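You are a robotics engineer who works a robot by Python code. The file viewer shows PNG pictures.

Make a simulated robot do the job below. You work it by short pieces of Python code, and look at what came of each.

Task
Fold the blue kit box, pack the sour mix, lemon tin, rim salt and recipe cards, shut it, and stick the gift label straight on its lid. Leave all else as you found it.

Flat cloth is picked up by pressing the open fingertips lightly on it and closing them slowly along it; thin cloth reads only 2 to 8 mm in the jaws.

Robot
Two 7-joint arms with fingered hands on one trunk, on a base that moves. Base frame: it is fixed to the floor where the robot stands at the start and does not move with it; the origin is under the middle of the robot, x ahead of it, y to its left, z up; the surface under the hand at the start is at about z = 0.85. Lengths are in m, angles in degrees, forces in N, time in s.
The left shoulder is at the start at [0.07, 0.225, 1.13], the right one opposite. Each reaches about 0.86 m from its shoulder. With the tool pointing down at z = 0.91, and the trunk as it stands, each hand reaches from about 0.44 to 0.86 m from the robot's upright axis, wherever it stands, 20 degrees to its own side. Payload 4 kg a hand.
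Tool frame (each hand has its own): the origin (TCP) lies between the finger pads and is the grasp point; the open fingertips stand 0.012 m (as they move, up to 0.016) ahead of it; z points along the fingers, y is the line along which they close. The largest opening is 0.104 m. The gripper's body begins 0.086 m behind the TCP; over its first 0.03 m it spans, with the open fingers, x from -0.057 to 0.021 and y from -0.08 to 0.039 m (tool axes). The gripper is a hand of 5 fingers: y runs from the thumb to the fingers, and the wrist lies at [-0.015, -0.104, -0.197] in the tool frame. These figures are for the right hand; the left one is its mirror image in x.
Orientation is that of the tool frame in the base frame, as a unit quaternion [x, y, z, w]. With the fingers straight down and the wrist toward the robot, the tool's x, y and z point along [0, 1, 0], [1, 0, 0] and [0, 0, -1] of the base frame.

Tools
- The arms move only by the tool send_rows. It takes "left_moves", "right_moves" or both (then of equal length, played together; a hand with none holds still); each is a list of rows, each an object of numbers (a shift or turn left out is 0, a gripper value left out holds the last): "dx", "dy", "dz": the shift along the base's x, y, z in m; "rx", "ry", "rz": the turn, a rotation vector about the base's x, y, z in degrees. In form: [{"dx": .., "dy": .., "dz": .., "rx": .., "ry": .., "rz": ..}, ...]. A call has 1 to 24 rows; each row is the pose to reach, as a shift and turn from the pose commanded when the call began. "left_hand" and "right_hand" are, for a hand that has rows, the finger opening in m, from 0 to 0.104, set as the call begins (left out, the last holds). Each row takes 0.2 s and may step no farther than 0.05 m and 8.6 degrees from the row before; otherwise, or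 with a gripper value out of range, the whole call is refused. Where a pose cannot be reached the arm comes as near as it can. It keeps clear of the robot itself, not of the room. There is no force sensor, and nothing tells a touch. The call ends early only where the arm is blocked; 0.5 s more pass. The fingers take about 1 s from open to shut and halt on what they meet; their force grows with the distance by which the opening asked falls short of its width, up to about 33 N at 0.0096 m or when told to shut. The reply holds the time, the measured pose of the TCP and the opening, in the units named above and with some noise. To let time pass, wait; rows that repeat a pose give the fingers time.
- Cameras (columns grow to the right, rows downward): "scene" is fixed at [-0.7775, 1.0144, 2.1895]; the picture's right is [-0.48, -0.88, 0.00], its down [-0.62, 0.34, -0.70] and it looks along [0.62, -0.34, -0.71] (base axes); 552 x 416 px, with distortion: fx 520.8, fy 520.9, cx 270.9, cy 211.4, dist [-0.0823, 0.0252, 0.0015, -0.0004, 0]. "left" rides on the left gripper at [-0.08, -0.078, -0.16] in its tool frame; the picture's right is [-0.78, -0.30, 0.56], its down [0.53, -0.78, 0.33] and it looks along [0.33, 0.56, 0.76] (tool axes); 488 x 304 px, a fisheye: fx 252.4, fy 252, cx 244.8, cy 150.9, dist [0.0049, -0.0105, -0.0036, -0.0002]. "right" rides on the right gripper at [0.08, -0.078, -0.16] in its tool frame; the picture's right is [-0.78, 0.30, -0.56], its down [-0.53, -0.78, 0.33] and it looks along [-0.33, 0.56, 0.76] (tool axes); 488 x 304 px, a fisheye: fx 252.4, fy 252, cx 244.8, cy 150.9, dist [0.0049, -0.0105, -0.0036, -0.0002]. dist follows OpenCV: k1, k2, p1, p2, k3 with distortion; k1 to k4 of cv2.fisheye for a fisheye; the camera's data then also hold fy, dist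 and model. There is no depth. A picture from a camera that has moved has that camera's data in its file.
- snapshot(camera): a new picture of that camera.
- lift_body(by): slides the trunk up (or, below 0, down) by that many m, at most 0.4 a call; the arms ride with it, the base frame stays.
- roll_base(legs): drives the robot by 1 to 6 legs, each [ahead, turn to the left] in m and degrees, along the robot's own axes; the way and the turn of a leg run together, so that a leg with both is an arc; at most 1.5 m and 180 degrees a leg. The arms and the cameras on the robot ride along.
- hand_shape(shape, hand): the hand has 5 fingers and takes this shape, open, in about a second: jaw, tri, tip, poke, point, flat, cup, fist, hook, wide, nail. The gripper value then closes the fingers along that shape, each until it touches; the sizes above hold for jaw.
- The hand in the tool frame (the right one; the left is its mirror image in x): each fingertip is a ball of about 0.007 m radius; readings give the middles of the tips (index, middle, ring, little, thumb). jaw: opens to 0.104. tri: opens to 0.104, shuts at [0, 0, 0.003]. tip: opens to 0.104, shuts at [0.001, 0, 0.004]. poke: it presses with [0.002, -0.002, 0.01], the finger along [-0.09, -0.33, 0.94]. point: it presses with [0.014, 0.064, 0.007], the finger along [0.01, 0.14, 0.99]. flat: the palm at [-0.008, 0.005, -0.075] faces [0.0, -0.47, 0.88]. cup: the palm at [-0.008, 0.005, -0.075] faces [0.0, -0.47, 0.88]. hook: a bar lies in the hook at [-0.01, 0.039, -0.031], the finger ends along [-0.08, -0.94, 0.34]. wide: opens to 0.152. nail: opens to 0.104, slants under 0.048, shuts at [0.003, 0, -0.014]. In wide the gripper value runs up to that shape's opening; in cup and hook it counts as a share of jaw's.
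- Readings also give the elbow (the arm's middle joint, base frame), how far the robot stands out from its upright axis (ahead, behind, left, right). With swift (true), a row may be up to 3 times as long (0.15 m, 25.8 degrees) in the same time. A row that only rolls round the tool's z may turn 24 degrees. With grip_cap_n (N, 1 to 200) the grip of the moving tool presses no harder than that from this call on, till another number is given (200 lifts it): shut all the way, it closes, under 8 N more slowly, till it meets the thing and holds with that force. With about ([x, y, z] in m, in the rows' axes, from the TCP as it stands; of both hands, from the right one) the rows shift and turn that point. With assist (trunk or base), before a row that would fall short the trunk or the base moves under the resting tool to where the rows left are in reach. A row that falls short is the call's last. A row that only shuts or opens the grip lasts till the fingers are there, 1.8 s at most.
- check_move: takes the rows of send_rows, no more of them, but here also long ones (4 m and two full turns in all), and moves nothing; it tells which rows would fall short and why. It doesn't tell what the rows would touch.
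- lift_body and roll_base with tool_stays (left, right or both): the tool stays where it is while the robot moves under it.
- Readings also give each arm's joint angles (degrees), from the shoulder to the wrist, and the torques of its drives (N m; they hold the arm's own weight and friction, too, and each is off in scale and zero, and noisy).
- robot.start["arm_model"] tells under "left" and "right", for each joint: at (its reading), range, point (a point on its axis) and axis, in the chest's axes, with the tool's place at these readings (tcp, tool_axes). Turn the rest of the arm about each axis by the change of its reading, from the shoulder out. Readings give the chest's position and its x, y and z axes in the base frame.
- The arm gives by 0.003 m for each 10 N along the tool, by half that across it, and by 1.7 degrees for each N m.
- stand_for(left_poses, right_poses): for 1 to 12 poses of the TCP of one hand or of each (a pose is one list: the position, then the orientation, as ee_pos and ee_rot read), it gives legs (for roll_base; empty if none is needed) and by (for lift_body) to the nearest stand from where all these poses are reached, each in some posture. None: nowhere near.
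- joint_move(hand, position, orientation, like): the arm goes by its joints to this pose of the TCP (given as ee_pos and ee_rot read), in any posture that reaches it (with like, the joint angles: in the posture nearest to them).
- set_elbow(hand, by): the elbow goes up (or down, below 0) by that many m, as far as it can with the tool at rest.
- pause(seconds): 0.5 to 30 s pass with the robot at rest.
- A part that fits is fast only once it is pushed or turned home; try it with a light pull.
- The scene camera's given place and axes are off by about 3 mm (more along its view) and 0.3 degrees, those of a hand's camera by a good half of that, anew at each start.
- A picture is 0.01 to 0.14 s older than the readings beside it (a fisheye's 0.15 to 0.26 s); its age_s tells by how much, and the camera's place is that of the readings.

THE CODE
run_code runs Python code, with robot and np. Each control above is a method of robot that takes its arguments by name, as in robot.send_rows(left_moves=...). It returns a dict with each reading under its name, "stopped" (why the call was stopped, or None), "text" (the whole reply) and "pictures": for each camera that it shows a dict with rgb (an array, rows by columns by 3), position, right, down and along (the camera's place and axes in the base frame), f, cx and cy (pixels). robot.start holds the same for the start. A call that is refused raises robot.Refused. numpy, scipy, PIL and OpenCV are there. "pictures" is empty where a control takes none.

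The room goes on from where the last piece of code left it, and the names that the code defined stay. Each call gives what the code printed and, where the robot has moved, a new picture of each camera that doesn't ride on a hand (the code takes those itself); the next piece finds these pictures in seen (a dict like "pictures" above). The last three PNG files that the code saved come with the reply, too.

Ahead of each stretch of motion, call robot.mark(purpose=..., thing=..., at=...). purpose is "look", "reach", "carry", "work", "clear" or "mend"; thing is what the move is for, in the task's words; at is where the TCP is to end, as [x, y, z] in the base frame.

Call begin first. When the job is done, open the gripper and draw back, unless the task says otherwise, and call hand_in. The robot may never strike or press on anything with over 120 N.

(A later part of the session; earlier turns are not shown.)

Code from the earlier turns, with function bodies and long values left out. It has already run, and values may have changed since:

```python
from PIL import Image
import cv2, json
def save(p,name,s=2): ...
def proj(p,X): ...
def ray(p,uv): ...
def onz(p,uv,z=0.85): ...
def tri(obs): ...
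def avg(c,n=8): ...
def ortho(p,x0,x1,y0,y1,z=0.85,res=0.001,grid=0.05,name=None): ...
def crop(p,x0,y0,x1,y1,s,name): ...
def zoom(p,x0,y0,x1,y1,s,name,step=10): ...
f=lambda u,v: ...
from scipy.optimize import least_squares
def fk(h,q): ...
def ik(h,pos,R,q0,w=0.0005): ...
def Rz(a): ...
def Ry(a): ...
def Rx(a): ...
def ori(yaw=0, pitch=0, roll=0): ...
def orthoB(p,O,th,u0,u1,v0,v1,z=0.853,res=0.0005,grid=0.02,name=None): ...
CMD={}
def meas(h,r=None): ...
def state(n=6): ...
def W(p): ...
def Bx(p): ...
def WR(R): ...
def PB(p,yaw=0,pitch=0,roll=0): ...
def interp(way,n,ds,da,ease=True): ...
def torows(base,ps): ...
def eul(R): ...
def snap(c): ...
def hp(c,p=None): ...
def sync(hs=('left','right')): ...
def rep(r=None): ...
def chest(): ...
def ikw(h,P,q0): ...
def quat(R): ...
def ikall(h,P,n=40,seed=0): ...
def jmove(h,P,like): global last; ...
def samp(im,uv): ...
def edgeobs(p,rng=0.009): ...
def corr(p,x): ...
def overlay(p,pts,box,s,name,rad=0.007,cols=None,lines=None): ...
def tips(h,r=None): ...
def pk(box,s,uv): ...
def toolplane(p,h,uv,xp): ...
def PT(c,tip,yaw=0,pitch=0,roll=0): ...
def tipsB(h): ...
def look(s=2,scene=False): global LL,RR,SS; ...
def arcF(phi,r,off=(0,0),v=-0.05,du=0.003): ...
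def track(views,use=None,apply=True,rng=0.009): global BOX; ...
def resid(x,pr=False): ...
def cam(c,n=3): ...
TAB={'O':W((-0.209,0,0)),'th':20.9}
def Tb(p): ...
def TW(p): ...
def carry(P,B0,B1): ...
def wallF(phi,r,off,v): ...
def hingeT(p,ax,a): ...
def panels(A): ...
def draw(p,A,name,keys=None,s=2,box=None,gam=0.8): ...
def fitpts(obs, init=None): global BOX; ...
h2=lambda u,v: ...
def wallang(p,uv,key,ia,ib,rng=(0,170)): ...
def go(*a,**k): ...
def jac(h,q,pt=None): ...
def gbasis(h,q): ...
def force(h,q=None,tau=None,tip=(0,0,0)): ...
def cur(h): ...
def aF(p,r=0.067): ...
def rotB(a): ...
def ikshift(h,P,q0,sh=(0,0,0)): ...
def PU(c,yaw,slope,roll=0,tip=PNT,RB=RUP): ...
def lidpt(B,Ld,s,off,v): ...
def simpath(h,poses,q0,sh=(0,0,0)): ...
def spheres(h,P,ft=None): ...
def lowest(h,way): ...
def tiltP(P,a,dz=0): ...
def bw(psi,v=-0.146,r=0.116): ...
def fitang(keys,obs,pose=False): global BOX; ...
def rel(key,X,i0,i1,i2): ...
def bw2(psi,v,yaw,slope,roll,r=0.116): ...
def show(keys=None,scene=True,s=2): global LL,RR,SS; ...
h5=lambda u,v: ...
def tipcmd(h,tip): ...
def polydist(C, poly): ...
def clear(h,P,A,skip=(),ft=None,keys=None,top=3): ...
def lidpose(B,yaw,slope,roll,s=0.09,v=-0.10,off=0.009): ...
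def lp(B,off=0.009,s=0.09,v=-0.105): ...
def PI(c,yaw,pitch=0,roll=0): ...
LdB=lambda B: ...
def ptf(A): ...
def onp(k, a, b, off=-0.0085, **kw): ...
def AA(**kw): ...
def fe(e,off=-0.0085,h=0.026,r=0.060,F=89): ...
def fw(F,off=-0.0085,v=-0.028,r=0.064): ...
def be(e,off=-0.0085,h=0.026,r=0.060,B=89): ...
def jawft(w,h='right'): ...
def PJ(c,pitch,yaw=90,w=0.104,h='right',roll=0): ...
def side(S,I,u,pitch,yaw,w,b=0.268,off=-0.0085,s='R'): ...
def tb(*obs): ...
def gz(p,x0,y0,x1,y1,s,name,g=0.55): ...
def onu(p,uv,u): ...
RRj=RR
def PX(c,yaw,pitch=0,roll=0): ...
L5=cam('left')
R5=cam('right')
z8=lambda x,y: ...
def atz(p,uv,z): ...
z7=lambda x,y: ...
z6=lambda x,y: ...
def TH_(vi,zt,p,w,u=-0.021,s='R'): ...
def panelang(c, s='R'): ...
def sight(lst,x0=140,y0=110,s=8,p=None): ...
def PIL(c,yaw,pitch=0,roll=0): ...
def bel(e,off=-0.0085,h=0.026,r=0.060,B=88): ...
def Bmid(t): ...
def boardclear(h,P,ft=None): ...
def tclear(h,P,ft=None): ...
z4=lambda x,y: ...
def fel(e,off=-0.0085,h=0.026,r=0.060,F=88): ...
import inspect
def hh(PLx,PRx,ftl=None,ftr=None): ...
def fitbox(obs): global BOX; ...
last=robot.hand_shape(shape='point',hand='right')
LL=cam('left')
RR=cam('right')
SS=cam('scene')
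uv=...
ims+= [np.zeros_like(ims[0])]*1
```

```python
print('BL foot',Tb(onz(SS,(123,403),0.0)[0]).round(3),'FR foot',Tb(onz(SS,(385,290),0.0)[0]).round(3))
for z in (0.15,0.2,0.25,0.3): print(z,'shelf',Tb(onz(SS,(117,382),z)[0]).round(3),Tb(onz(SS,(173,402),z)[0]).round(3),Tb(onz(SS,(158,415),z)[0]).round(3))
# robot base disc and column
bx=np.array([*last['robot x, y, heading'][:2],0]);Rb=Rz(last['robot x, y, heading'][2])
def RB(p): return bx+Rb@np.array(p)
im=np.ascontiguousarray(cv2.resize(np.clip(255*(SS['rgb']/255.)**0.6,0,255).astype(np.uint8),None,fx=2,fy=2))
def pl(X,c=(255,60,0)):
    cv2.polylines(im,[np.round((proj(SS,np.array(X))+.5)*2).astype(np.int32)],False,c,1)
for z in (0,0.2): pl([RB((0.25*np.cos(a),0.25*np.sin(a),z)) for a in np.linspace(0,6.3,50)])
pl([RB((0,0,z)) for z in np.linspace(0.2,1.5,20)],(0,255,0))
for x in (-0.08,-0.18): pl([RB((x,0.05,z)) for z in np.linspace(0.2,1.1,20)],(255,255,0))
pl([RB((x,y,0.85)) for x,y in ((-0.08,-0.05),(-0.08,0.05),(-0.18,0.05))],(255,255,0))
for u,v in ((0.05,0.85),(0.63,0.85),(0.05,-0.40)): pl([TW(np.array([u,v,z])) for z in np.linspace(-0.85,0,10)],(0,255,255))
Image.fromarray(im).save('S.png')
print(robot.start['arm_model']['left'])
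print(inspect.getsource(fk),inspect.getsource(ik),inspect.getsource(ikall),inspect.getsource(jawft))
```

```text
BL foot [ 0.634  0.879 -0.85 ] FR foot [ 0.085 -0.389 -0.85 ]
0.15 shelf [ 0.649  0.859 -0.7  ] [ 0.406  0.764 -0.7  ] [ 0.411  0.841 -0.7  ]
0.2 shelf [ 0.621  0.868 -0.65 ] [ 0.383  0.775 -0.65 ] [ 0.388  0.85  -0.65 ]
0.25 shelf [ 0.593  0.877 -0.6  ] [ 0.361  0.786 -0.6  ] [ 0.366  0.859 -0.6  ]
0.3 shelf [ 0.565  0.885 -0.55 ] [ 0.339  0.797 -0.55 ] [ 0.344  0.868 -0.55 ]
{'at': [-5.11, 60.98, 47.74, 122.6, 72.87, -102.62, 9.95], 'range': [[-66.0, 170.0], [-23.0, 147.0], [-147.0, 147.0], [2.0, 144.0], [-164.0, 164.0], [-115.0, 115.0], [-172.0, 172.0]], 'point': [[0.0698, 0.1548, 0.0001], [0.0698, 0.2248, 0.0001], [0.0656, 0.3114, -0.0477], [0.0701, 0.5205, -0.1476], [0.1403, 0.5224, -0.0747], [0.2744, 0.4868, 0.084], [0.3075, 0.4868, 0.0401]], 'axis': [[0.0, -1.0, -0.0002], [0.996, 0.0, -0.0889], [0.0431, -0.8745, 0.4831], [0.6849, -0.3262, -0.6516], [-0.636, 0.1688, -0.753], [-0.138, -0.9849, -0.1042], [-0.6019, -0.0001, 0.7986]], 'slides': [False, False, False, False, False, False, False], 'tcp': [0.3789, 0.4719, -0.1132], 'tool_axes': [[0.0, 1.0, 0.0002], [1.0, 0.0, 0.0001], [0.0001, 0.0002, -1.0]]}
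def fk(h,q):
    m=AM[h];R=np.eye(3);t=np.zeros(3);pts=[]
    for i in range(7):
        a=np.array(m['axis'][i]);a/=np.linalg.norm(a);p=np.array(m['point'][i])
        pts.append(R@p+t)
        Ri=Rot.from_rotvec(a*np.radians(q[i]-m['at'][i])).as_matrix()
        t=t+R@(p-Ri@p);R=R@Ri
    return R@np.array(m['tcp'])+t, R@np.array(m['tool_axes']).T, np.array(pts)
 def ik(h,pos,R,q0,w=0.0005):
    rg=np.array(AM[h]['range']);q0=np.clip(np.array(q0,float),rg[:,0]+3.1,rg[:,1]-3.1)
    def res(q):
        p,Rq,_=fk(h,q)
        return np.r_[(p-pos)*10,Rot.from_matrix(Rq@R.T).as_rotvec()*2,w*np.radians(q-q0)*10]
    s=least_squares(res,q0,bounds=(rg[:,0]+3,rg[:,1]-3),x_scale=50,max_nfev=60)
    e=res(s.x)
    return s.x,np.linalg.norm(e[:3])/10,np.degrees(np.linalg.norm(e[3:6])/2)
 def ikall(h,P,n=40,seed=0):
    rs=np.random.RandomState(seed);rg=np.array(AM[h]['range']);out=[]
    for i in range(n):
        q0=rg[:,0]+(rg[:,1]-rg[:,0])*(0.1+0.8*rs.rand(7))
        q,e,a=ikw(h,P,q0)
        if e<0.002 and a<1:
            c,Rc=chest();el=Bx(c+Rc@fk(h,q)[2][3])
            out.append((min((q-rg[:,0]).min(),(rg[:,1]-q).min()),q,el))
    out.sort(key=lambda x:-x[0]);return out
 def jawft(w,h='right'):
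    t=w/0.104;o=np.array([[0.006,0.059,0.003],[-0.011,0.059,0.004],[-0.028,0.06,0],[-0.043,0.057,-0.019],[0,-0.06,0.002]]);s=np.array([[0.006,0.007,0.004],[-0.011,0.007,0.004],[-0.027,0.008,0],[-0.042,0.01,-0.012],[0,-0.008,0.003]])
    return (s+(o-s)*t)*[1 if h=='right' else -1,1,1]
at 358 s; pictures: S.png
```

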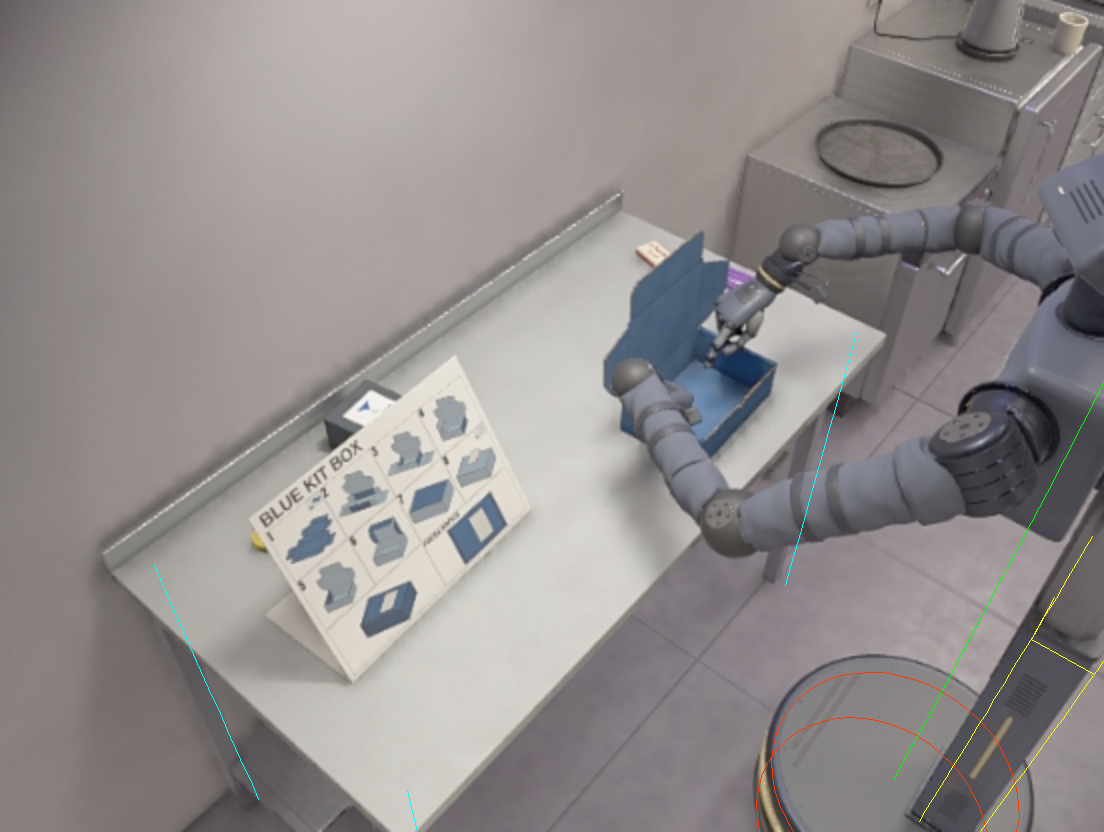

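```python
print(Tb(onz(SS,(175.5,341),0.85)[0]).round(3),Tb(onz(SS,(132,307),0.85)[0]).round(3),Tb(onz(SS,(124,259),1.165)[0]).round(3),Tb(onz(SS,(227,177.5),1.165)[0]).round(3),Tb(onz(SS,(265,253.5),0.85)[0]).round(3))
for z in (0.865,0.87): print('tin',Tb(onz(SS,(130,267.5),z)[0]).round(3))
BF=np.array([[0.243,0.369,0],[0.243,0.805,0],[0.342,0.805,0.315],[0.342,0.374,0.315]]);BB=np.array([[0.44,0.378,0],[0.44,0.805,0],[0.342,0.805,0.315],[0.342,0.374,0.315]])
RT=Rz(20.9)
def PTb(p,yaw=0,pitch=0,roll=0): return (TW(np.array(p,float)),RT@ori(yaw,pitch,roll))
def chestat(u,v,hd,z): 
    c=TW(np.array([u,v,0.]));c[2]=z;Rc=Rz(20.9+hd);return c-Rc@[0.006,0,0],Rc
def armpts(h,q,ch):
    c,Rc=ch;p,R,pts=fk(h,q);pts=pts@Rc.T+c
    out=[];r=[]
    for a,b,rr in ((pts[2],pts[3],0.055),(pts[3],pts[5],0.048)):
        for t in np.linspace(0,1,9): out.append(a+(b-a)*t);r.append(rr)
    return np.array([Tb(x) for x in out]),np.array(r),Tb(pts[3])
def bclear(T,r): return round(1000*min((polydist(T,BF)-r).min(),(polydist(T,BB)-r).min()))
def handT(h,P,ft):
    C,r=spheres(h,P,ft);return np.array([Tb(W(c)) for c in C]),r
def ikc(h,P,q0,ch):
    c,Rc=ch;return ik(h,(P[0]-c)@Rc,Rc.T@P[1],q0)
for yaw in (-80,-90,-100,-110):
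    P=PTb((0.532,0.715,0.012),yaw);print(yaw,'hand',bclear(*handT('left',P,jawft(0.075,'left'))))
for st in [(-0.09,0.55,-15,1.29),(-0.09,0.55,0,1.29),(-0.04,0.54,0,1.29),(-0.04,0.54,-10,1.29),(-0.04,0.54,-10,1.20),(0.0,0.53,0,1.25)]:
    ch=chestat(*st);P=PTb((0.532,0.715,0.012),-90)
    for q0 in ([50,23,-52,67,82,-73,-65],[40,50,-80,70,100,-70,-50],[50,10,-20,70,60,-80,-80]):
        q,e,a=ikc('left',P,q0,ch);T,r,el=armpts('left',q,ch)
        print(st,q.round(),round(e,3),el.round(2),bclear(T,r))
```

```text
[0.229 0.786 0.   ] [0.419 0.793 0.   ] [0.335 0.812 0.315] [0.35  0.415 0.315] [0.248 0.365 0.   ]
tin [0.534 0.704 0.015]
tin [0.531 0.706 0.02 ]
-80 hand 20
-90 hand 33
-100 hand 49
-110 hand 64
(-0.09, 0.55, -15, 1.29) [ 41.  43. -41.  62.  92. -72. -78.] 0.0 [0.25 0.91 0.26] 21
(-0.09, 0.55, -15, 1.29) [ 51.  48. -63.  61. 108. -63. -79.] 0.0 [0.27 0.93 0.3 ] 35
(-0.09, 0.55, -15, 1.29) [ 33.  29. -10.  62.  66. -87. -81.] 0.0 [0.24 0.86 0.21] -10
(-0.09, 0.55, 0, 1.29) [ 56.  18. -49.  37.  86. -76. -87.] 0.0 [0.25 0.86 0.27] -7
(-0.09, 0.55, 0, 1.29) [ 62.  21. -69.  37. 105. -69. -88.] 0.0 [0.25 0.88 0.3 ] 2
(-0.09, 0.55, 0, 1.29) [ 51.  11. -22.  37.  61. -84. -90.] 0.0 [0.24 0.83 0.25] -25
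(-0.04, 0.54, 0, 1.29) [ 47.  28. -49.  60.  86. -74. -77.] 0.0 [0.25 0.91 0.25] 18
(-0.04, 0.54, 0, 1.29) [ 56.  33. -69.  60. 102. -65. -78.] 0.0 [0.27 0.93 0.29] 32
(-0.04, 0.54, 0, 1.29) [ 39.  17. -21.  60.  63. -88. -81.] 0.0 [0.24 0.86 0.21] -12
(-0.04, 0.54, -10, 1.29) [ 38.  43. -43.  72.  90. -70. -73.] 0.0 [0.26 0.94 0.25] 32
(-0.04, 0.54, -10, 1.29) [ 49.  49. -65.  72. 105. -60. -74.] 0.0 [0.28 0.95 0.3 ] 47
(-0.04, 0.54, -10, 1.29) [ 28.  28. -11.  72.  66. -89. -77.] 0.0 [0.24 0.87 0.19] -5
(-0.04, 0.54, -10, 1.2) [ 43.  48. -42.  82.  93. -77. -63.] 0.0 [0.27 0.96 0.19] 40
(-0.04, 0.54, -10, 1.2) [ 56.  55. -64.  82. 105. -66. -65.] 0.0 [0.28 0.97 0.24] 53
(-0.04, 0.54, -10, 1.2) [ 32.  30.  -9.  82.  69. -98. -67.] 0.0 [0.26 0.88 0.12] -1
(0.0, 0.53, 0, 1.25) [ 44.  37. -48.  78.  88. -75. -68.] 0.0 [0.26 0.94 0.21] 34
(0.0, 0.53, 0, 1.25) [ 55.  43. -68.  78. 101. -65. -68.] 0.0 [0.28 0.96 0.26] 49
(0.0, 0.53, 0, 1.25) [ 33.  22. -18.  78.  65. -94. -72.] 0.0 [0.25 0.87 0.15] -4
at 358 s; pictures: none, as the robot has not moved
```

```python
gz(LL,340,0,488,200,5,'L.png',0.5)
for uv in [(450,5),(470,25),(485,45)]:
    print(uv,Tb(onz(LL,uv,0.0)[0]).round(2),Tb(onz(LL,uv,0.85)[0]).round(2),Tb(onz(LL,uv,0.1)[0]).round(2))
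# floor ortho from stored pictures
def orthoT(p,u0,u1,v0,v1,z,res):
    us=np.arange(u1,u0,-res);vs=np.arange(v1,v0,-res);U,V=np.meshgrid(us,vs,indexing='ij')
    X=np.stack([U.ravel(),V.ravel(),np.zeros(U.size)],1)@RT.T+TAB['O'];X[:,2]=z
    d=X-p['position'];ca=(d@p['along'])/np.linalg.norm(d,axis=1)
    uv=proj(p,X);uv[ca<0.35]=-10
    return cv2.remap(p['rgb'],*[uv[:,i].reshape(U.shape).astype(np.float32) for i in (0,1)],cv2.INTER_CUBIC)
ims=[]
for p in (SS,LL,RR,L5,R5,RRj):
    im=np.ascontiguousarray(np.clip(255*(orthoT(p,-1.6,0.9,-1.3,1.7,0.0,0.006)/255.)**0.6,0,255).astype(np.uint8))
    f=lambda u,v:(int((1.7-v)/0.006),int((0.9-u)/0.006))
    cv2.rectangle(im,f(0.68,0.9),f(0,-0.45),(255,0,0),1);cv2.circle(im,f(-0.425,0.02),45,(0,255,0),1);cv2.line(im,f(-1,1.7),f(-1,-1.3),(255,255,0),1);ims.append(im)
Image.fromarray(np.vstack([np.hstack(ims[:3]),np.hstack(ims[3:])])).save('all.png')
```

```text
(450, 5) [-0.98 -0.61 -0.85] [-0.15  0.04  0.  ] [-0.88 -0.53 -0.75]
(470, 25) [-0.95 -0.43 -0.85] [-0.14  0.07  0.  ] [-0.85 -0.37 -0.75]
(485, 45) [-0.9  -0.28 -0.85] [-0.13  0.1   0.  ] [-0.81 -0.24 -0.75]
at 358 s; pictures: L.png, all.png
```

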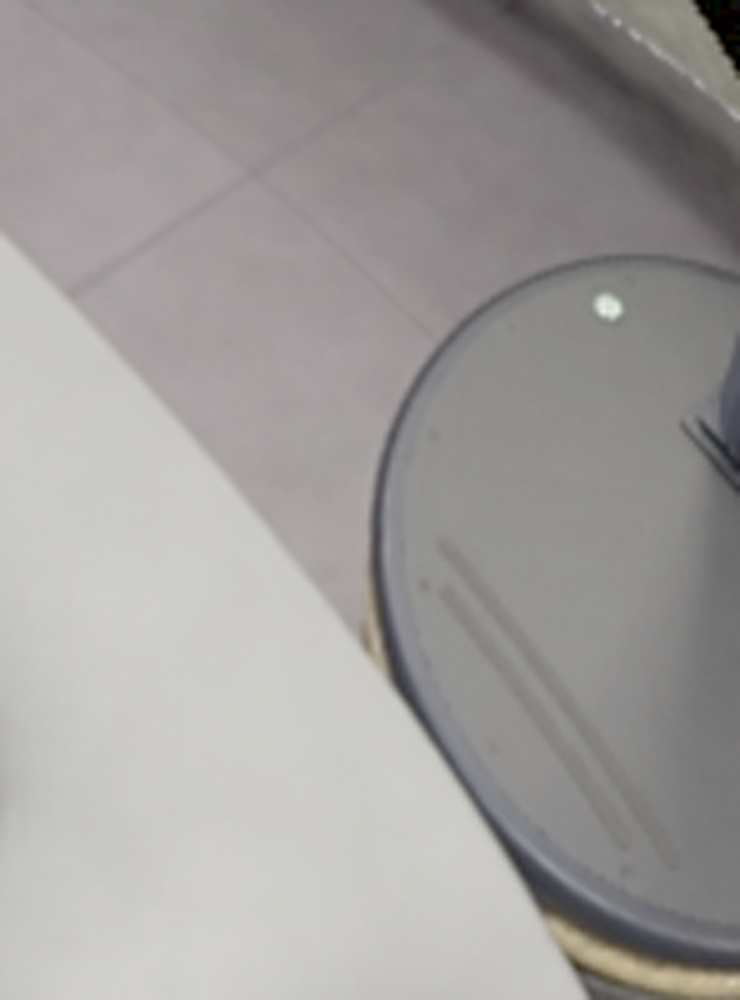

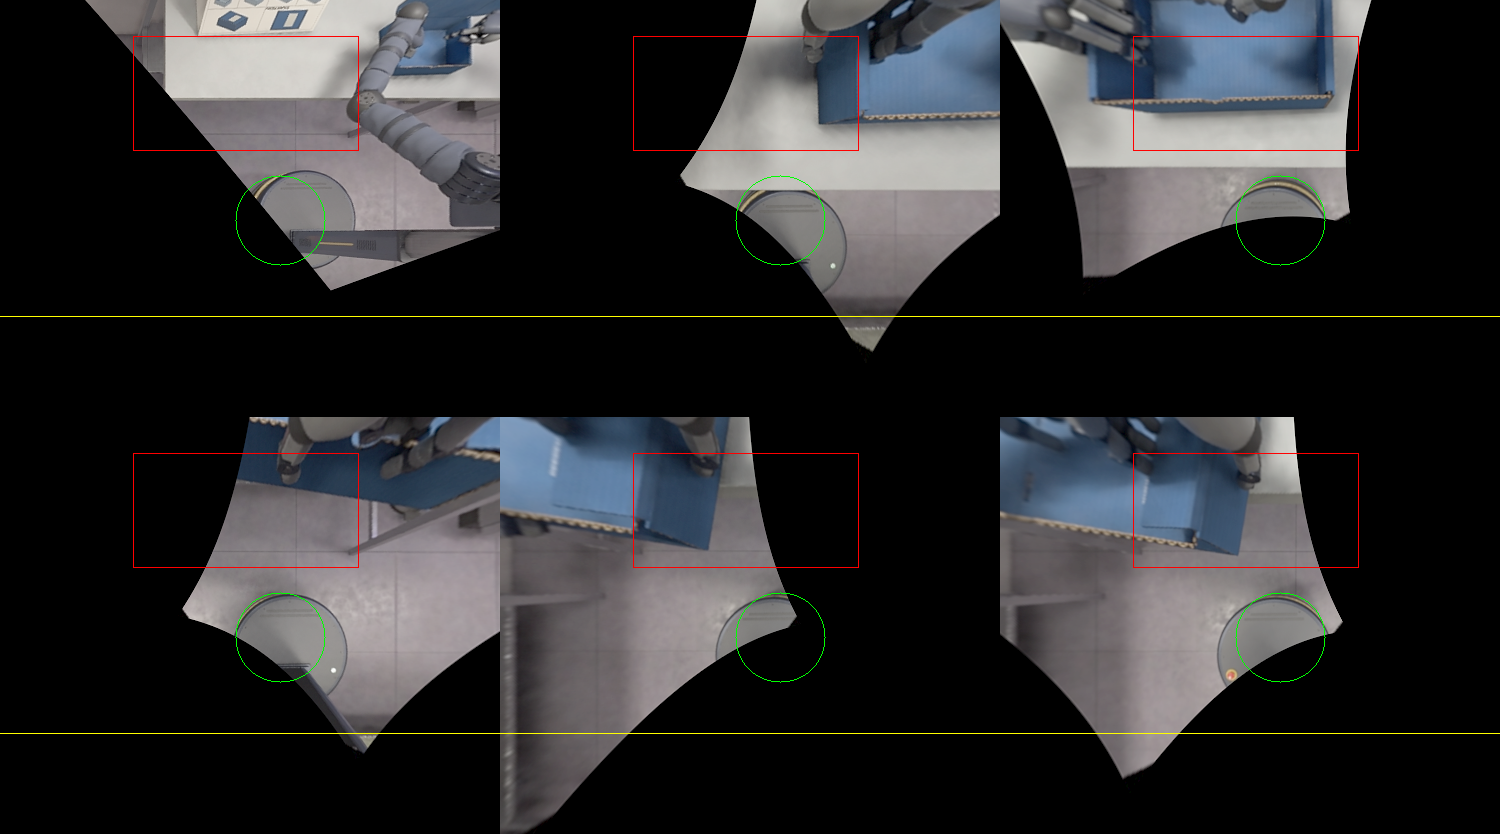

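```python
def persp(p,yaw,pitch,fov=70,w=700,h=560,g=0.55):
    Rv=RT@Rz(yaw)@Ry(pitch);f=w/2/np.tan(np.radians(fov/2))
    X,Y=np.meshgrid(np.arange(w)-w/2,np.arange(h)-h/2)
    D=np.stack([np.full(X.size,f),-X.ravel(),-Y.ravel()],1)@Rv.T;D/=np.linalg.norm(D,axis=1)[:,None]
    uv=proj(p,p['position']+D);uv[D@p['along']<0.3]=-10
    im=cv2.remap(p['rgb'],*[uv[:,i].reshape(X.shape).astype(np.float32) for i in (0,1)],cv2.INTER_CUBIC)
    return np.clip(255*(im/255.)**g,0,255).astype(np.uint8)
Image.fromarray(np.vstack([np.hstack([persp(R5,90,20,80,g=0.45),persp(RRj,90,30,80,g=0.45)]),np.hstack([persp(L5,-135,45,60),persp(LL,-150,45,60)])])).save('all.png')
```

```text
at 358 s; pictures: all.png
```

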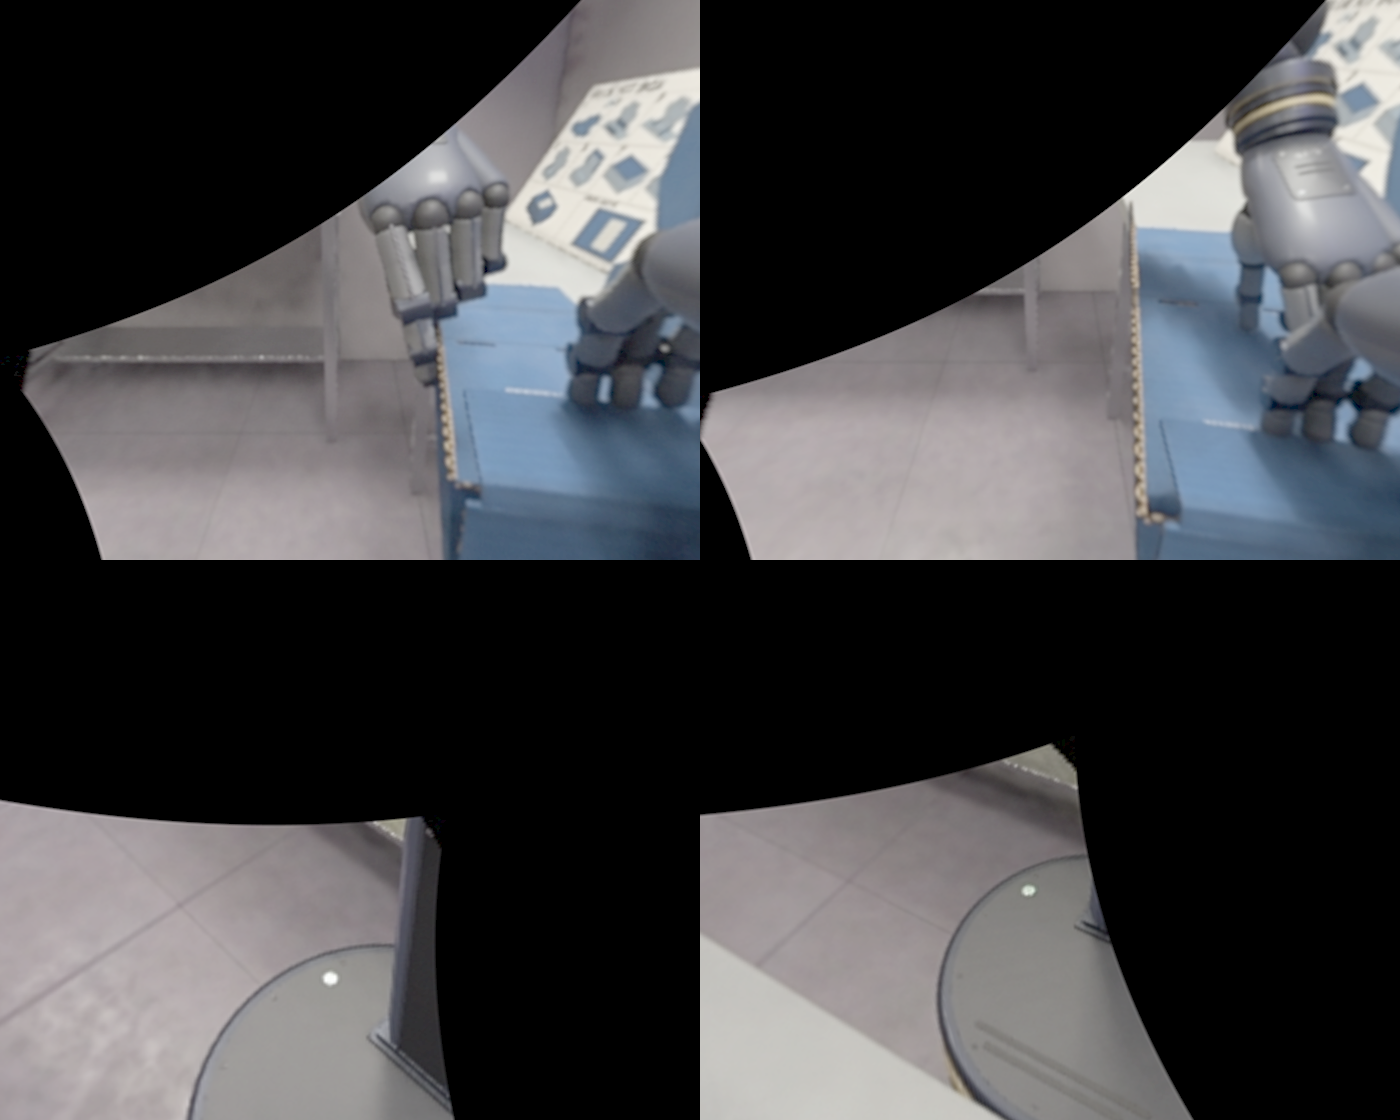

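```python
robot.mark(purpose='clear',thing='blue kit box',at=list(CMD['left'][0]+[0,0,0.148]))
last=robot.lift_body(by=0.148);print(last['stopped'],last['chest position'],last['trunk travel left (down, up)'])
sync();rep()
show()
```

```text
None [-0.2871, -0.0789, 1.4374] [-0.936, 0.004]
left box [-18.6 122.3 196.8] ypr [-88.3   0.2  -0.1] err [0. 0. 0.] 0.0deg w 0.0222 jaw q [ 50  24 -52  68  82 -73 -64] elb [-287.  367.  398.]
right box [-12.1 -70.5 260.5] ypr [61.9 -0.3  0. ] err [0. 0. 0.] 0.0deg w 0.0 point q [ 65  40 -76  90  79 -52 -14] elb [-258. -397.  481.]
at 360 s; pictures: scene, L.png, R.png, S.png
```

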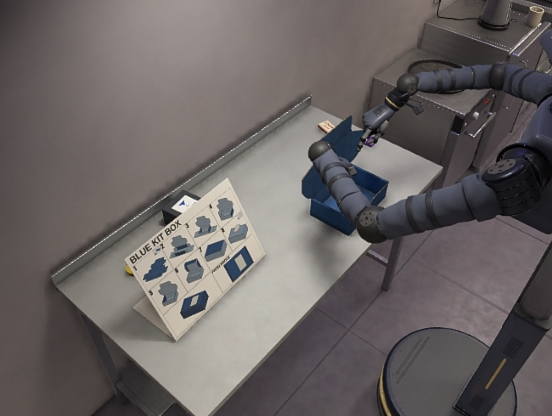

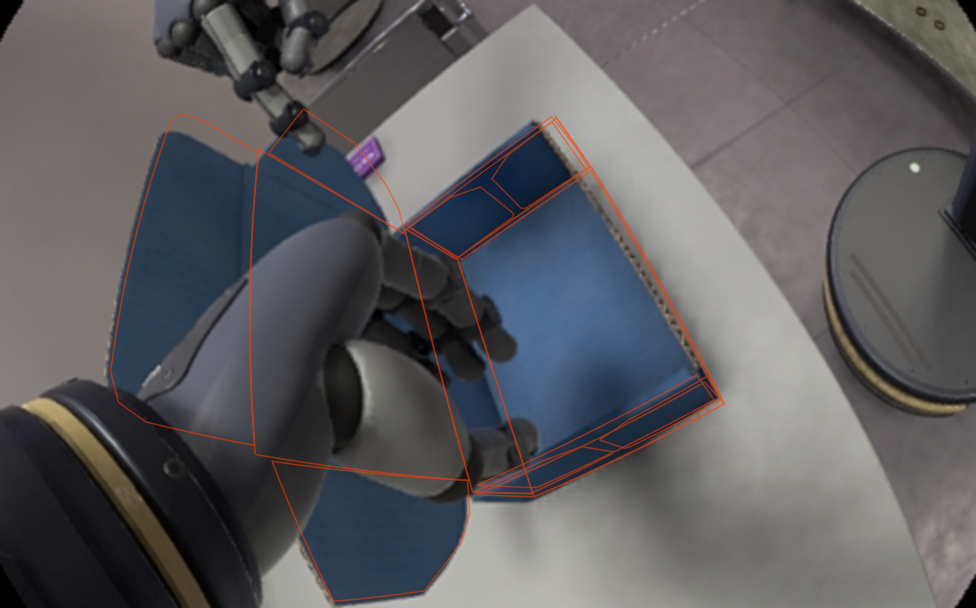

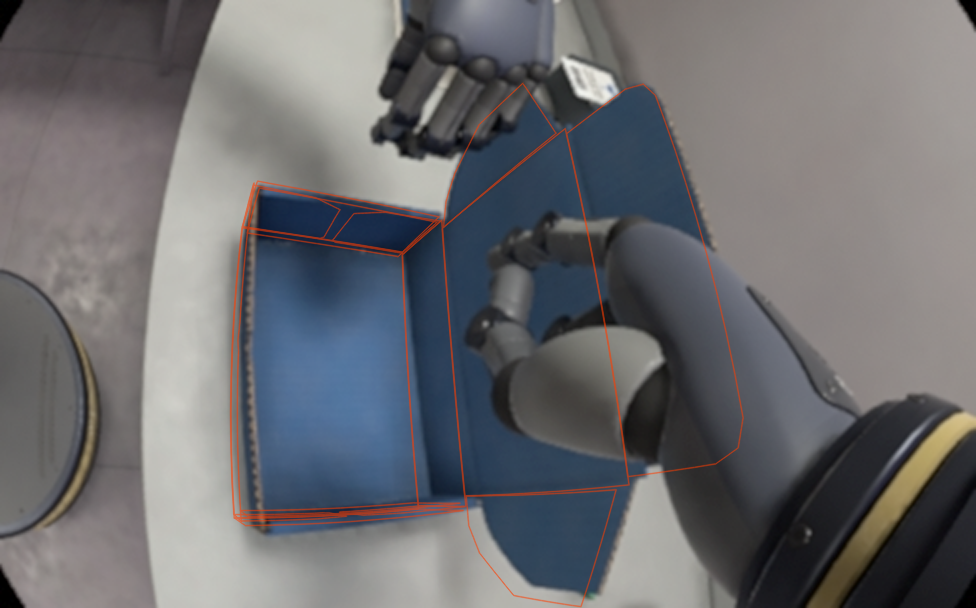

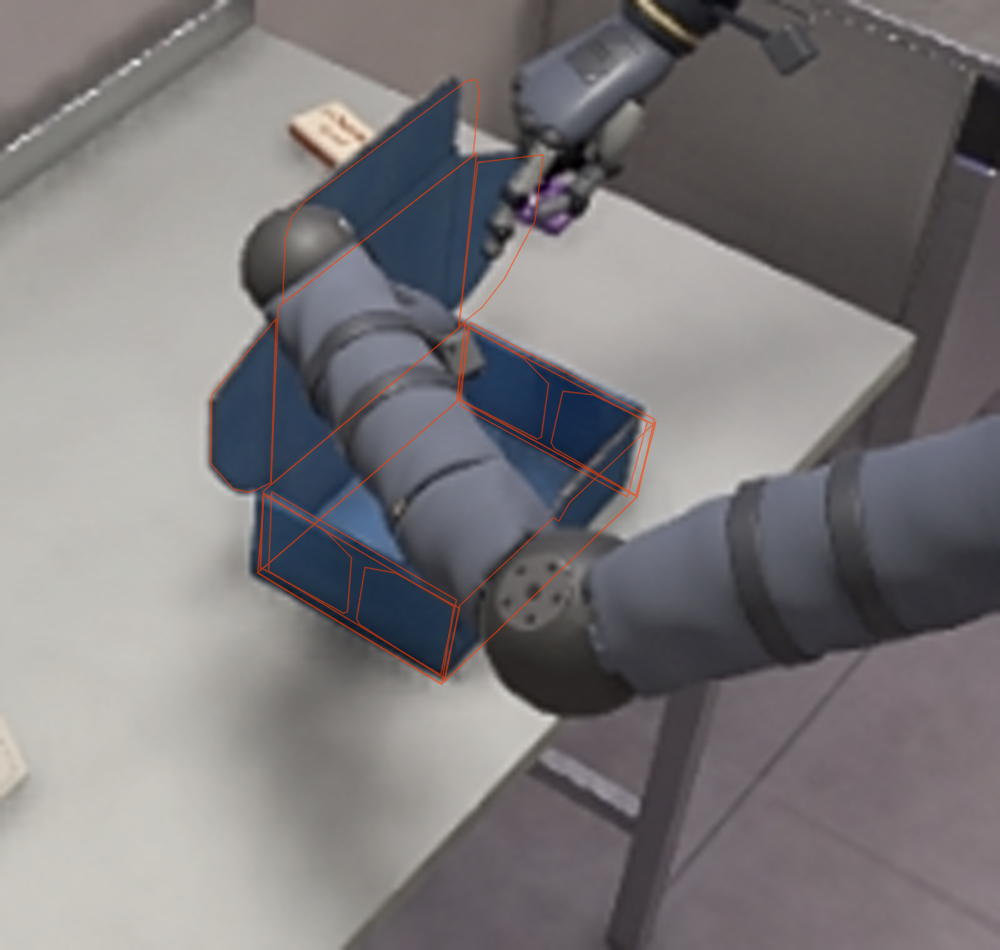

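```python
fitbox([(LL,(358.5,199),(-82,126.7,0)),(LL,(266,250),(82,126.7,0)),(LL,(267.5,60.5),(-84,-126.7,80)),(SS,h5((251,573)) if False else (310.2,214.6),(82,126.7,0)),(SS,(348.2,235.3),(-82,126.7,0)),(RR,(132.5,267),(-84,-126.7,80)),(RR,(130,93),(-84,126.7,80))])
print('leg',Tb(onz(RR,(82.5,36),0.0)[0]).round(3))
La2=LL;Ra2=RR
gz(RR,40,0,140,60,8,'R.png',0.5);gz(LL,400,0,488,80,8,'L.png',0.5)
def RBp(p,yaw=0,pitch=0,roll=0):
    x,y,hd=last['robot x, y, heading'];Rb=Rz(hd)
    return (np.array([x,y,0])+Rb@np.array(p,float),Rb@ori(yaw,pitch,roll))
TL=RBp((0.45,0.38,1.24),-80);TR=RBp((0.25,-0.42,1.24),62)
go(left=TL,right=TR,check=True)
for h,P in (('left',TL),('right',TR)): print(ikw(h,P,last[h+'_joint angles']))
```

```text
[9.5 1.3 2.9] res mm [ 0.2  0.1 -1.1  0.9 -1.  -2.3 -2.3 -1.4 -0.7  0.1 -0.   1.  -3.4 -1.4] [ 0.1677 -0.0078  0.    ] 22.622098302285192
leg [-0.164  1.085 -0.85 ]
13 rows; every row is in reach
left fingertips at the last pose, as now bent (base frame): [[-0.002, 0.421, 1.236], [0.012, 0.43, 1.236], [0.026, 0.439, 1.24], [0.042, 0.445, 1.252], [-0.017, 0.458, 1.237]]
right fingertips at the last pose, as now bent (base frame): [[0.094, -0.314, 1.242], [0.11, -0.385, 1.299], [0.125, -0.389, 1.305], [0.137, -0.391, 1.309], [0.087, -0.344, 1.269]]
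(array([ 44.112 ,  74.8018, -34.4658,  95.4548, 113.469 , -85.277 , -63.8746]), np.float64(1.8063991438636049e-06), np.float64(0.00047528535694445635))
(array([ 86.305 , 123.2794, -88.1054, 125.5608, 124.379 , -70.4765, -66.1991]), np.float64(2.125179152421436e-06), np.float64(0.0008530647511337513))
at 360 s; pictures: scene, R.png, L.png
```

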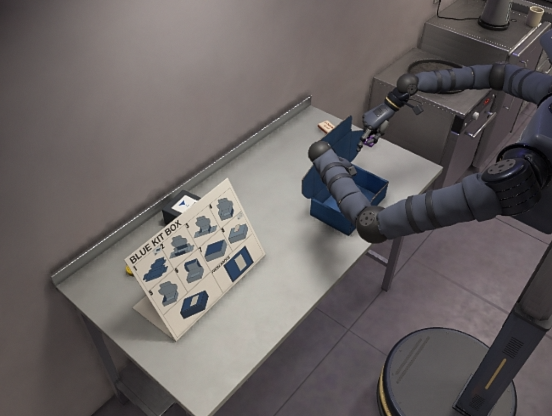

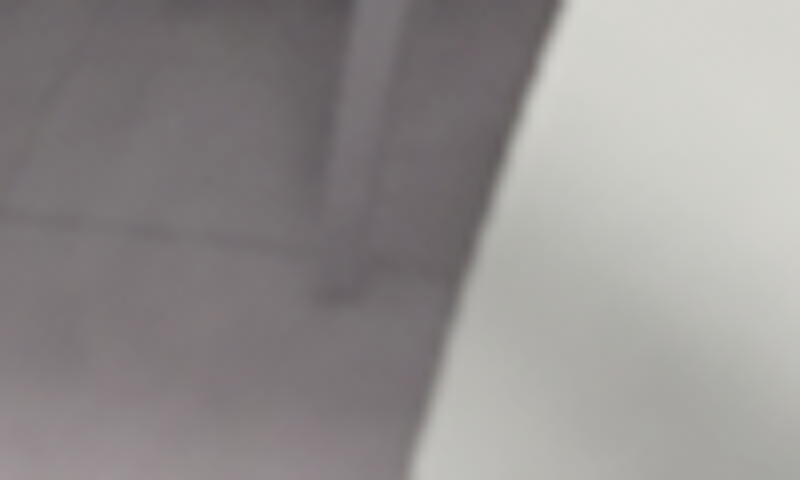

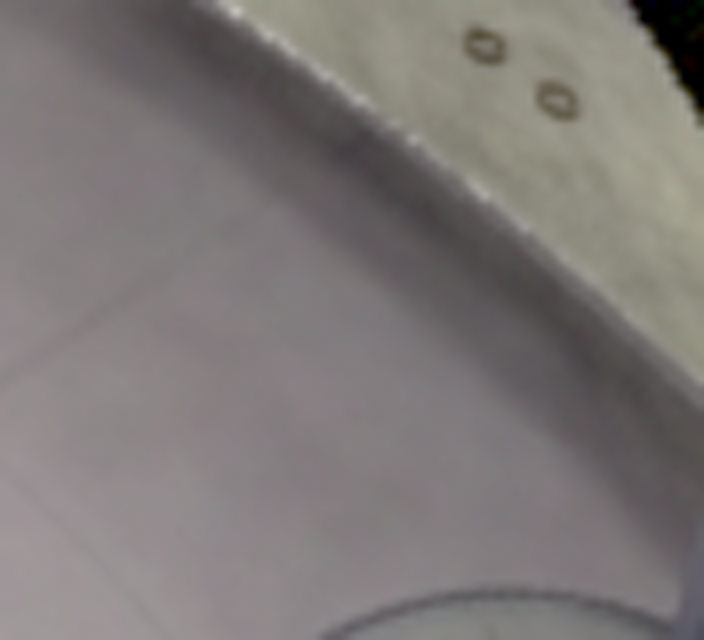

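```python
TL=RBp((0.45,0.37,1.24),-80);TR=RBp((0.24,-0.45,1.24),55)
TIN=TW(np.array([0.533,0.705,0.012]))
robot.mark(purpose='reach',thing='lemon tin',at=list(TIN))
go(left=TL,right=TR,lw=0.08)
print(last['stands out'])
LL=cam('left');RR=cam('right')
gz(LL,0,0,488,304,2,'L.png',0.6);gz(RR,0,0,488,304,2,'R.png',0.6)
def toR(p):
    x,y,hd=last['robot x, y, heading'];return ((np.array(p)-[x,y,0])@Rz(hd)).round(3)
print(toR(last['left_elbow']),toR(last['right_elbow']))
```

```text
left box [-135.6  406.6  388.6] ypr [-81.1   0.    0.3] err [-0.1 -1.2 -1.4] 0.3deg w 0.0827 jaw q [ 40  73 -29  97 111 -86 -62] elb [-432.  577.  516.]
right box [-361.2 -406.3  392.5] ypr [54.2  0.2 -0.3] err [-1.2  2.   2.5] 0.4deg w 0.0 point q [ 68 129 -82 123 134 -61 -75] elb [-711. -449.  665.]
[0.519, 0.27, 0.606, 0.605]
[0.15  0.533 1.366] [-0.11  -0.497  1.515]
at 364 s; pictures: scene, L.png, R.png
```

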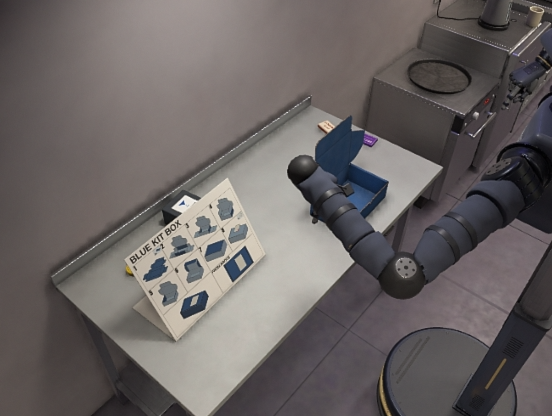

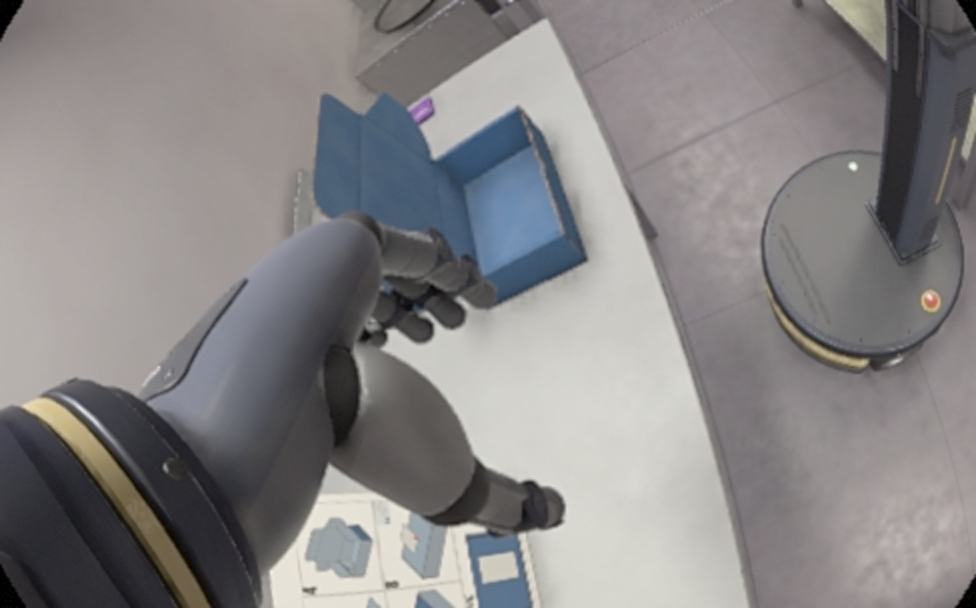

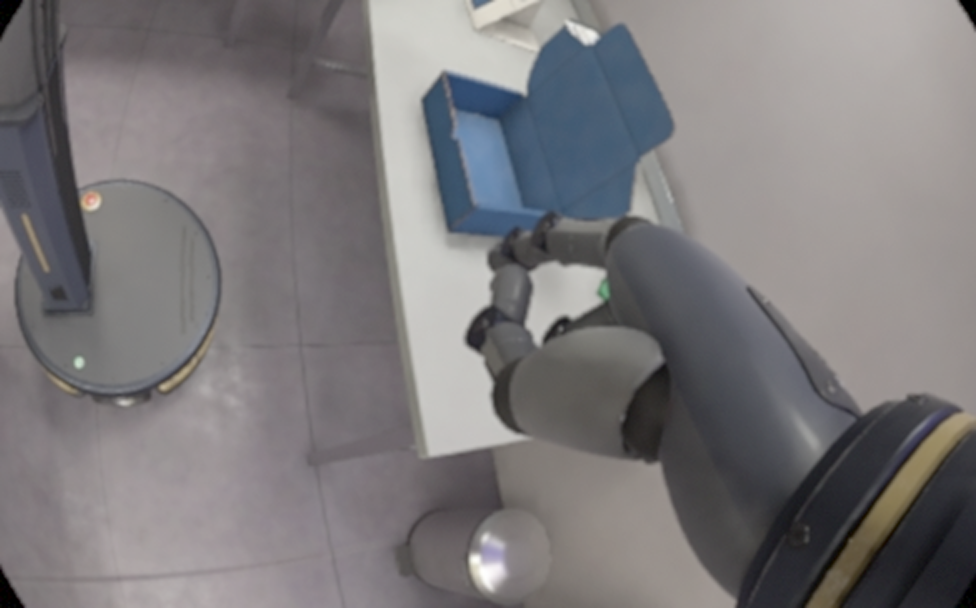

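```python
print('FL leg',Tb(onz(RR,(148,48),0.0)[0]).round(3),'other',Tb(onz(RR,(115,21.5),0.0)[0]).round(3),'FR',Tb(onz(RR,(157,231),0.0)[0]).round(3))
for z in (0,0.1,0.15,0.2,0.25): print(z,[Tb(onz(LL,uv,z)[0]).round(2)[:2] for uv in ((413,2),(441,30))],[Tb(onz(La2,uv,z)[0]).round(2)[:2] for uv in ((430,2),(465,29))])
print('rack leg',Tb(onz(LL,(399,4),0.0)[0]).round(3))
def baseT():
    x,y,hd=last['robot x, y, heading'];t=Tb(np.array([x,y,0.85]));return np.array([t[0],t[1],hd-20.9])
def simlegs(s,legs,n=10):
    s=np.array(s,float);out=[s.copy()]
    for d,a in legs:
        for i in range(n):
            h=np.radians(s[2]+a/n/2);s=s+[d/n*np.cos(h),d/n*np.sin(h),a/n];out.append(s.copy())
    return np.array(out)
print(baseT())
gz(RR,90,0,200,70,8,'R.png',0.5)
```

```text
FL leg [ 0.113  0.856 -0.85 ] other [-0.165  1.087 -0.85 ] FR [ 0.09  -0.416 -0.85 ]
0 [array([-0.97, -1.  ]), array([-0.97, -0.64])] [array([-1.03, -0.84]), array([-1.03, -0.52])]
0.1 [array([-0.91, -0.9 ]), array([-0.91, -0.56])] [array([-0.94, -0.76]), array([-0.94, -0.46])]
0.15 [array([-0.87, -0.85]), array([-0.87, -0.52])] [array([-0.9 , -0.71]), array([-0.89, -0.43])]
0.2 [array([-0.84, -0.8 ]), array([-0.84, -0.48])] [array([-0.85, -0.67]), array([-0.85, -0.4 ])]
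0.25 [array([-0.81, -0.74]), array([-0.81, -0.44])] [array([-0.81, -0.63]), array([-0.8 , -0.37])]
rack leg [-0.854 -1.046 -0.85 ]
[-0.4254  0.0203  0.7   ]
at 364 s; pictures: R.png
```

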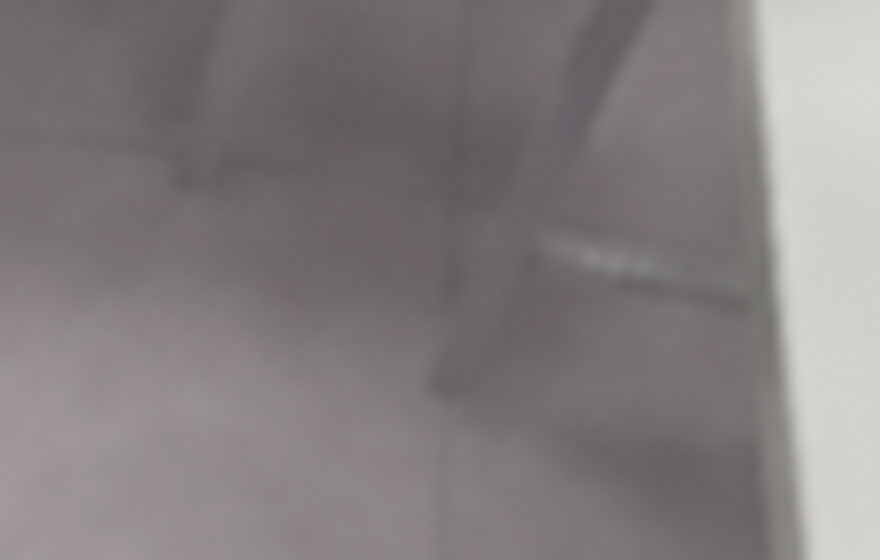

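```python
def solve3(s,goal,R1,R2,sg=1):
    def legs(x): return [[sg*R1*abs(np.radians(x[0]-s[2])),x[0]-s[2]],[x[1],0],[sg*R2*abs(np.radians(goal[2]-x[0])),goal[2]-x[0]]]
    r=least_squares(lambda x:(simlegs(s,legs(x),40)[-1]-goal)[:2],[70,0.3*sg]);return [[round(float(a),3),round(float(b),1)] for a,b in legs(r.x)]
GT=np.array([-0.02,0.54,-10]);lg=solve3(baseT(),GT,0.21,0.11);print(lg)
last=robot.roll_base(legs=lg[:1]);print(last['stopped'],baseT(),last['time_s']);sync()
LL=cam('left');RR=cam('right')
gz(LL,0,0,488,304,2,'L.png',0.6);gz(RR,0,0,488,304,2,'R.png',0.6)
```

```text
[[0.27, 73.6], [0.299, 0.0], [0.162, -84.3]]
None [-0.23    0.1704 74.    ] 367.6
at 368 s; pictures: scene, L.png, R.png
```

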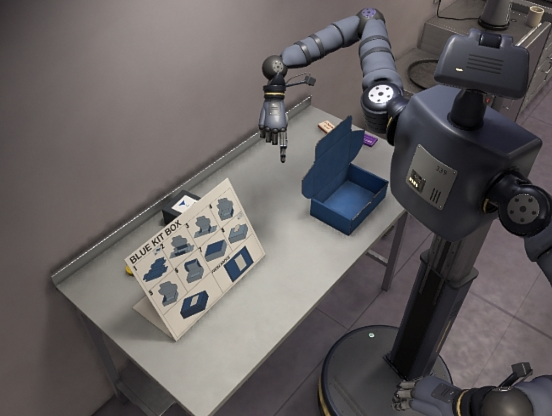

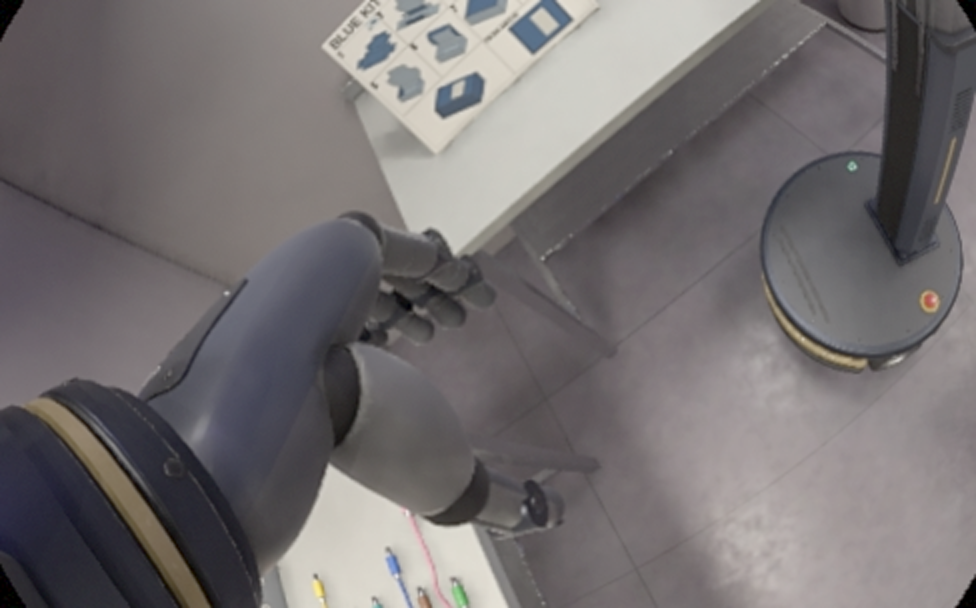

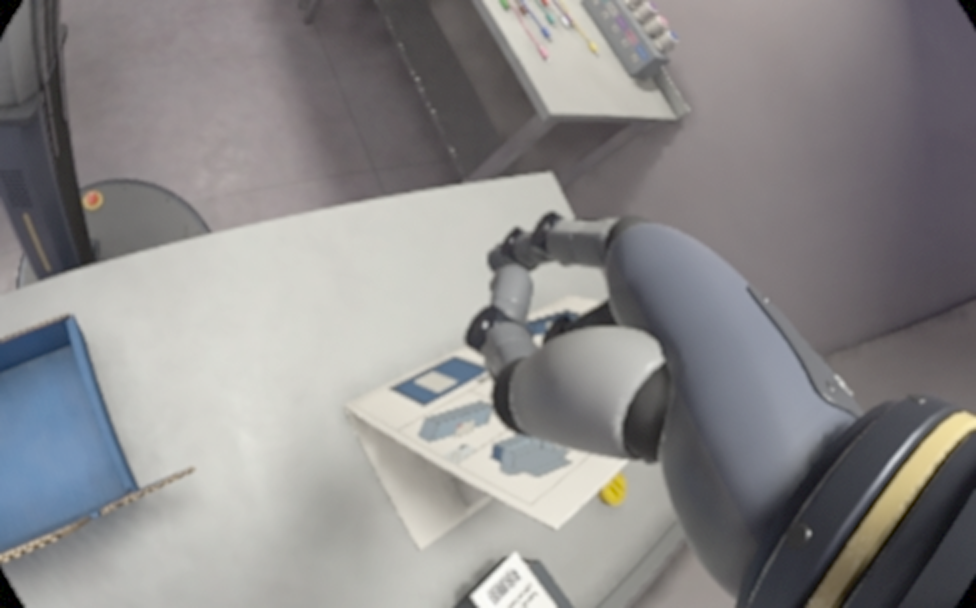

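```python
Rt1=RR;Lt1=LL;St1=cam('scene')
zoom(RR,200,200,340,304,8,'R.png')
zoom(LL,150,0,310,90,7,'L.png')
print('leg',Tb(onz(LL,(306,176),0.0)[0]).round(3))
for z in (0.86,0.87): print('tin',Tb(onz(RR,(306,244),z)[0]).round(3))
X,e=tri([(RR,(277.5,263.5)),(St1,(227,177.5))]);print('apexR',Tb(X).round(3),e)
X,e=tri([(LL,(161,22.5)),(St1,(124,259))]);print('apexL',Tb(X).round(3),e)
print('feet',Tb(onz(RR,(172.5,203),0.85)[0]).round(3),Tb(onz(RR,(210,273.5),0.85)[0]).round(3),Tb(onz(LL,(217.5,76),0.85)[0]).round(3))
```

```text
leg [ 0.084  0.863 -0.85 ]
tin [0.53  0.694 0.01 ]
tin [0.525 0.684 0.02 ]
apexR [0.393 0.376 0.264] [array([-0.6, -0.4]), array([-0.2, -0.2])]
apexL [0.378 0.791 0.261] [array([ 0. , -0.1]), array([-0. ,  0.1])]
feet [0.247 0.373 0.   ] [0.435 0.381 0.   ] [0.234 0.788 0.   ]
at 368 s; pictures: R.png, L.png
```

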